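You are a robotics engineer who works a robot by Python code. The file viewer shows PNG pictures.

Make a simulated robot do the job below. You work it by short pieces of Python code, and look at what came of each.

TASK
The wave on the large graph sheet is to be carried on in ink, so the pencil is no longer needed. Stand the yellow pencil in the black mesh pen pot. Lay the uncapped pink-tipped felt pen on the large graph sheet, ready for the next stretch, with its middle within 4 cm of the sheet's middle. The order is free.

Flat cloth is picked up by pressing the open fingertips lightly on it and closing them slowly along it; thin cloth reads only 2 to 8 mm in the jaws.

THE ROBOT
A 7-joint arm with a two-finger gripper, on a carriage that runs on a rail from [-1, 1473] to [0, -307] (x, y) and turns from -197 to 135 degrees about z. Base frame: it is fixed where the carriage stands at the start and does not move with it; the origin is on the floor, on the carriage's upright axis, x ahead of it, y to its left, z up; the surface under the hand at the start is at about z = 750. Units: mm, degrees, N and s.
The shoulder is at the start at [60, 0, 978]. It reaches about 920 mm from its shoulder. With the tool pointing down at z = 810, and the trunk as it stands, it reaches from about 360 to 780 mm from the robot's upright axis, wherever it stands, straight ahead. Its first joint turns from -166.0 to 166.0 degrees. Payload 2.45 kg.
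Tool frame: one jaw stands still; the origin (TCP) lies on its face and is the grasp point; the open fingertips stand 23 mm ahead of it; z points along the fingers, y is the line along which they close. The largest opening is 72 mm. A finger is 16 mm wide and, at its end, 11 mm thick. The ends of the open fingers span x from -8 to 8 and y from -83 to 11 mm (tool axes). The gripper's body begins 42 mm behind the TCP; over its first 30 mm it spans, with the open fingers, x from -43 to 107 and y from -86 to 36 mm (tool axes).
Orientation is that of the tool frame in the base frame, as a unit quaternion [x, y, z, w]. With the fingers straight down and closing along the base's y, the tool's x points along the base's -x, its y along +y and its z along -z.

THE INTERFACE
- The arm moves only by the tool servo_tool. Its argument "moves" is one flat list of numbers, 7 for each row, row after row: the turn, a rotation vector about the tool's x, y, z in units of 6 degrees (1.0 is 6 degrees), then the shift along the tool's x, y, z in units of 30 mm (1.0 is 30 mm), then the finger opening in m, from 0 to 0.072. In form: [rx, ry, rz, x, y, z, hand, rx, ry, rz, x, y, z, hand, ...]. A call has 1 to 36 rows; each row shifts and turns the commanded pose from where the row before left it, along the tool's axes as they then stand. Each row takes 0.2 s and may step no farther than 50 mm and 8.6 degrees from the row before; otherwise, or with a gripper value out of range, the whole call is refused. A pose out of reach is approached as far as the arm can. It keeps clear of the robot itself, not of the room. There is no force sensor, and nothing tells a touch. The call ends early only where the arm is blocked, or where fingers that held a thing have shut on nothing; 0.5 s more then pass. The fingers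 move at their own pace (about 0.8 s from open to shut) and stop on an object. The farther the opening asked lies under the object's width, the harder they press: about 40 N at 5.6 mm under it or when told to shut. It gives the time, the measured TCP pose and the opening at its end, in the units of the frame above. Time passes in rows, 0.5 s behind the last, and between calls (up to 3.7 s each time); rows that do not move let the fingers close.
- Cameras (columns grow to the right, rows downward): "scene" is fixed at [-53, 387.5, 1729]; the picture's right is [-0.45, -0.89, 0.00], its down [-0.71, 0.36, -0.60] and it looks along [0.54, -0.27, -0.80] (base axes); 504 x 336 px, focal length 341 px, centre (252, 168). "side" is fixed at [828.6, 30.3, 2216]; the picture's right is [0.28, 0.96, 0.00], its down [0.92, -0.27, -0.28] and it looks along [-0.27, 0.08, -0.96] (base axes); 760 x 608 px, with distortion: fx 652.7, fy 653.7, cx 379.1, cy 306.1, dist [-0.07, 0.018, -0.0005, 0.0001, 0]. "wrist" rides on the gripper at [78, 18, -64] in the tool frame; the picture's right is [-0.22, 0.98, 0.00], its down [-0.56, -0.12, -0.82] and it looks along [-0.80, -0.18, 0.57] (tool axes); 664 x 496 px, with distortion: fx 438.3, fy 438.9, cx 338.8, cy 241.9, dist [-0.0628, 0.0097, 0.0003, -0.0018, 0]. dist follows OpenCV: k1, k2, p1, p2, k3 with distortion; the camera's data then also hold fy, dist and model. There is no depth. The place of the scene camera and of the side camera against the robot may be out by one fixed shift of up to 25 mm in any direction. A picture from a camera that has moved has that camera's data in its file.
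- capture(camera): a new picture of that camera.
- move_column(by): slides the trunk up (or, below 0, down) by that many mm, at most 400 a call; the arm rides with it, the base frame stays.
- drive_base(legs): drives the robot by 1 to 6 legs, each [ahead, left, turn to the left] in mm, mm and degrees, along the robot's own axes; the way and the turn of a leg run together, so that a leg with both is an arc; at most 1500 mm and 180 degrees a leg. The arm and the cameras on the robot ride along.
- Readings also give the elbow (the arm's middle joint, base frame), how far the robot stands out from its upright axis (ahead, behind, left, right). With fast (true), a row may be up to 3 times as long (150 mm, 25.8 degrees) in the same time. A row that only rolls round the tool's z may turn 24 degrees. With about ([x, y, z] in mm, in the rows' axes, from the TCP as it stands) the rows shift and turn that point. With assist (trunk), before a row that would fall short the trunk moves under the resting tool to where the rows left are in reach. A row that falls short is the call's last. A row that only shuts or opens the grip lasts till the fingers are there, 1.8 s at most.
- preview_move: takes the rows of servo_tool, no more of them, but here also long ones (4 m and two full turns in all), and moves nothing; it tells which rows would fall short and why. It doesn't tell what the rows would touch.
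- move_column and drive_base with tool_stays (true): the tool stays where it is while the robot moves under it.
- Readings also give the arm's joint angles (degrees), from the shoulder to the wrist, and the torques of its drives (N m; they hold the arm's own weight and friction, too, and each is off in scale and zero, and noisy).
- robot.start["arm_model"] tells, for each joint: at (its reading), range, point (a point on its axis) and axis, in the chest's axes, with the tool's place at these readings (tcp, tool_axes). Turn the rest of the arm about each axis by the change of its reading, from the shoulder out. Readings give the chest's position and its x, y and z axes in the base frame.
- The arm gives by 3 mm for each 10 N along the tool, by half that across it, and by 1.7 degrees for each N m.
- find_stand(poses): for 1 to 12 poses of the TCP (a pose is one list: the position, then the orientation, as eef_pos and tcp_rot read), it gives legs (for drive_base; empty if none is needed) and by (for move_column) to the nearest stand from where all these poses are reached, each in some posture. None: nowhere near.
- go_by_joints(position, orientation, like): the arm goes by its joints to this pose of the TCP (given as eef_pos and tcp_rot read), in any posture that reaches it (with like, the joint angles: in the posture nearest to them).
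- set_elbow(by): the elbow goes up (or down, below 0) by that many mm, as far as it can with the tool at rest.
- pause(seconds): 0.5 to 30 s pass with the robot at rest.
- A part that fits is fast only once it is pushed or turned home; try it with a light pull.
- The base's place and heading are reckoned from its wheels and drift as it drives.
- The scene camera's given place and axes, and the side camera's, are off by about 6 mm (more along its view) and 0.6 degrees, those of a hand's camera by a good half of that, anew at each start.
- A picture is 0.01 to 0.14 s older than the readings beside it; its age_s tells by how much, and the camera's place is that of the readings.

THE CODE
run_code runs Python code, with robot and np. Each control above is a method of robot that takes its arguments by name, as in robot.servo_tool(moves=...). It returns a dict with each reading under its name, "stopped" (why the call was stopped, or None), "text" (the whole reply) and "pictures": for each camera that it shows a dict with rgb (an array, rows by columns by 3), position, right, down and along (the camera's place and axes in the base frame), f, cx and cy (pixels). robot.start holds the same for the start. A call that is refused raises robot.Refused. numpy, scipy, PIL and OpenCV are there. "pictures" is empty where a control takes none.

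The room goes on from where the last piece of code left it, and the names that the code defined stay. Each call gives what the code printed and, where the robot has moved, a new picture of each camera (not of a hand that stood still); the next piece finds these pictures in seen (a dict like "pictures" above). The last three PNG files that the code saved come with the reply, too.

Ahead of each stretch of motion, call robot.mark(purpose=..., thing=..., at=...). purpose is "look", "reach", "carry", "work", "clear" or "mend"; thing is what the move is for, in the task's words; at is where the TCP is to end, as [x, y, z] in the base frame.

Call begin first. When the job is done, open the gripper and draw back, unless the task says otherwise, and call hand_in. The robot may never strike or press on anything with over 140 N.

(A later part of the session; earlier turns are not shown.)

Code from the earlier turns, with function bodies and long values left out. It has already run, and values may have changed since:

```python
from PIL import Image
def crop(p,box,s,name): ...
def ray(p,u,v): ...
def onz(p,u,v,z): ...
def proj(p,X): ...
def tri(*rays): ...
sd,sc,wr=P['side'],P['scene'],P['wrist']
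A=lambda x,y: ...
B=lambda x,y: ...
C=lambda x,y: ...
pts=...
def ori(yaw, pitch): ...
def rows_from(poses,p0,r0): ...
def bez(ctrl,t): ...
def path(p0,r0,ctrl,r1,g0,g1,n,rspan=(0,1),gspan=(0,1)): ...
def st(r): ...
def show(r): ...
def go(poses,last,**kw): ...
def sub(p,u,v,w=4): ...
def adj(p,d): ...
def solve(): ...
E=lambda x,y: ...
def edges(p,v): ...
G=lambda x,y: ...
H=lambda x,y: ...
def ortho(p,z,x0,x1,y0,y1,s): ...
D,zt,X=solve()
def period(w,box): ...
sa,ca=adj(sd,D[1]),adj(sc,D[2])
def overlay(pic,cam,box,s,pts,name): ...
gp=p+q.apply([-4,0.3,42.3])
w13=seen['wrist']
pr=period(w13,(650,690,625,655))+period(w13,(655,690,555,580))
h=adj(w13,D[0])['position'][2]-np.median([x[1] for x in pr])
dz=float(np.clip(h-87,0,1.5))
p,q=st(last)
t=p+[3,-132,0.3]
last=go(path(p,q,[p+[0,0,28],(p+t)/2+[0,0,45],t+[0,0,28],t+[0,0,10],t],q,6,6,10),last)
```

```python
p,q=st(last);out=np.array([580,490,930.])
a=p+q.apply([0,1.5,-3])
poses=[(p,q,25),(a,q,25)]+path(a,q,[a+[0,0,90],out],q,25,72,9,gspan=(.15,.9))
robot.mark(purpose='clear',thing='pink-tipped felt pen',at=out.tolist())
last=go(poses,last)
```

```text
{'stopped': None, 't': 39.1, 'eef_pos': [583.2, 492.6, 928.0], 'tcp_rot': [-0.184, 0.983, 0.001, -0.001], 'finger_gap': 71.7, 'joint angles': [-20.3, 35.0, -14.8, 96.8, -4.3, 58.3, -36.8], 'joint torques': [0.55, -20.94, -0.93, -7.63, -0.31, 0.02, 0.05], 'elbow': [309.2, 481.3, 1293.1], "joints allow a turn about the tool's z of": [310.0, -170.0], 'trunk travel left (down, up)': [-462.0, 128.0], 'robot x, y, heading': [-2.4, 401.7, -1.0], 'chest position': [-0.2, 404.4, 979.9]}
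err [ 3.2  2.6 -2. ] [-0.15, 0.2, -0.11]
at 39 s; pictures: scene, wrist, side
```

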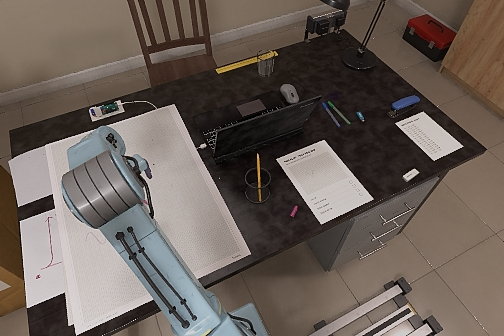

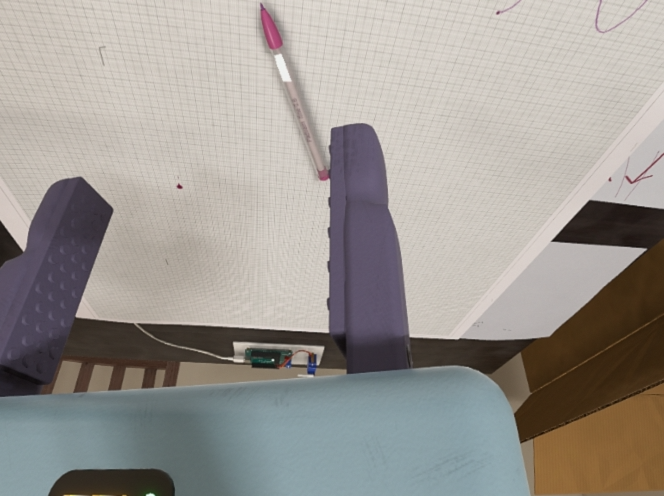

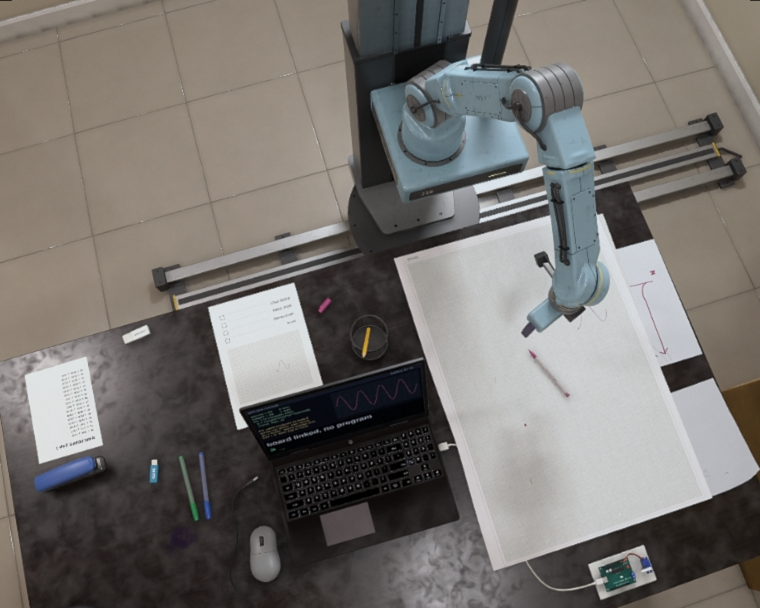

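```python
cen=sum(onz(sa,*pts['sheet%d'%i][0],752) for i in (1,2,3,4))/4
m=(onz(sa,528.5,350,756.5)+onz(sa,568.5,396.5,756.5))/2
wa=adj(seen['wrist'],D[0]);m2=(onz(wa,261.5,3,756.5)+onz(wa,325,178,756.5))/2
print(cen,m,m2,np.linalg.norm((m-cen)[:2]),np.linalg.norm((m2-cen)[:2]))
Image.fromarray(np.vstack([sd['rgb'][190:],seen['side']['rgb'][190:]])).resize((1140,1254),Image.BICUBIC).save('b.png')
crop(seen['scene'],(225,140,300,215),10,'c.png')
```

```text
[681.2 480.  752. ] [682.7 480.4 756.5] [683.6 481.7 756.5] 1.523779400247185 2.939105592180312
at 39 s; pictures: b.png, c.png
```

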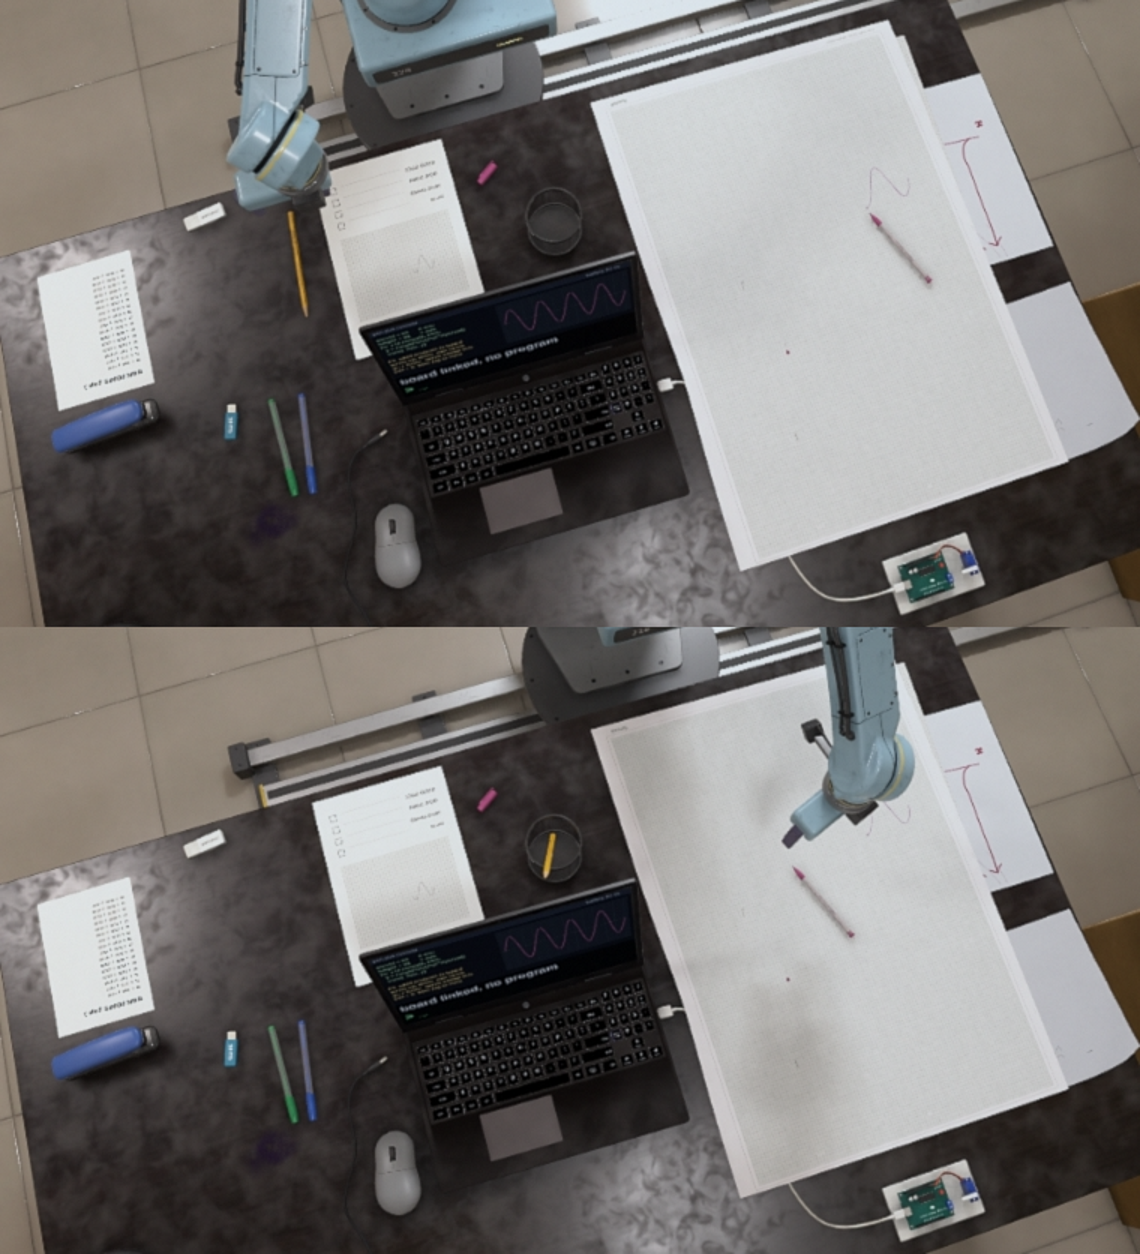

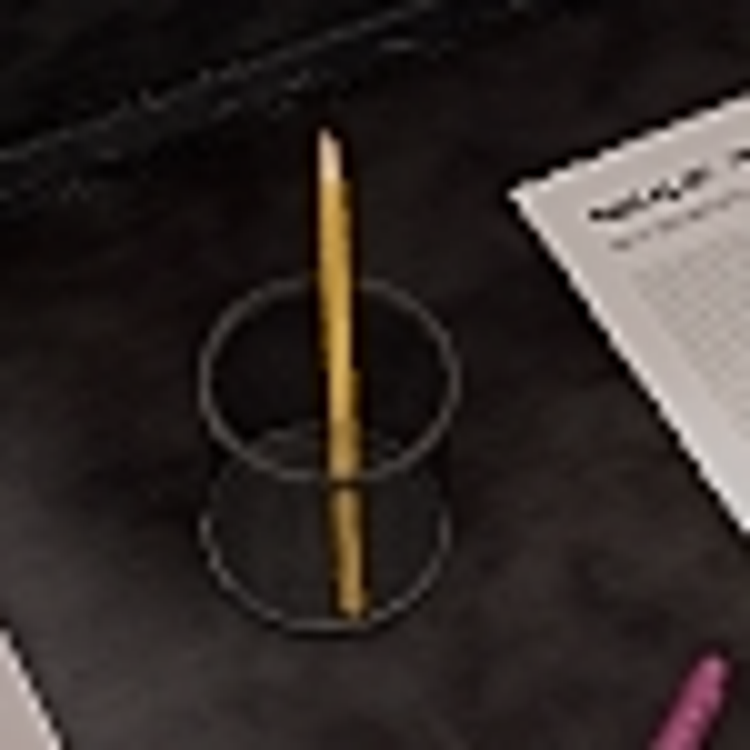

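Request:
hand_in()

```text
Handed in.
```

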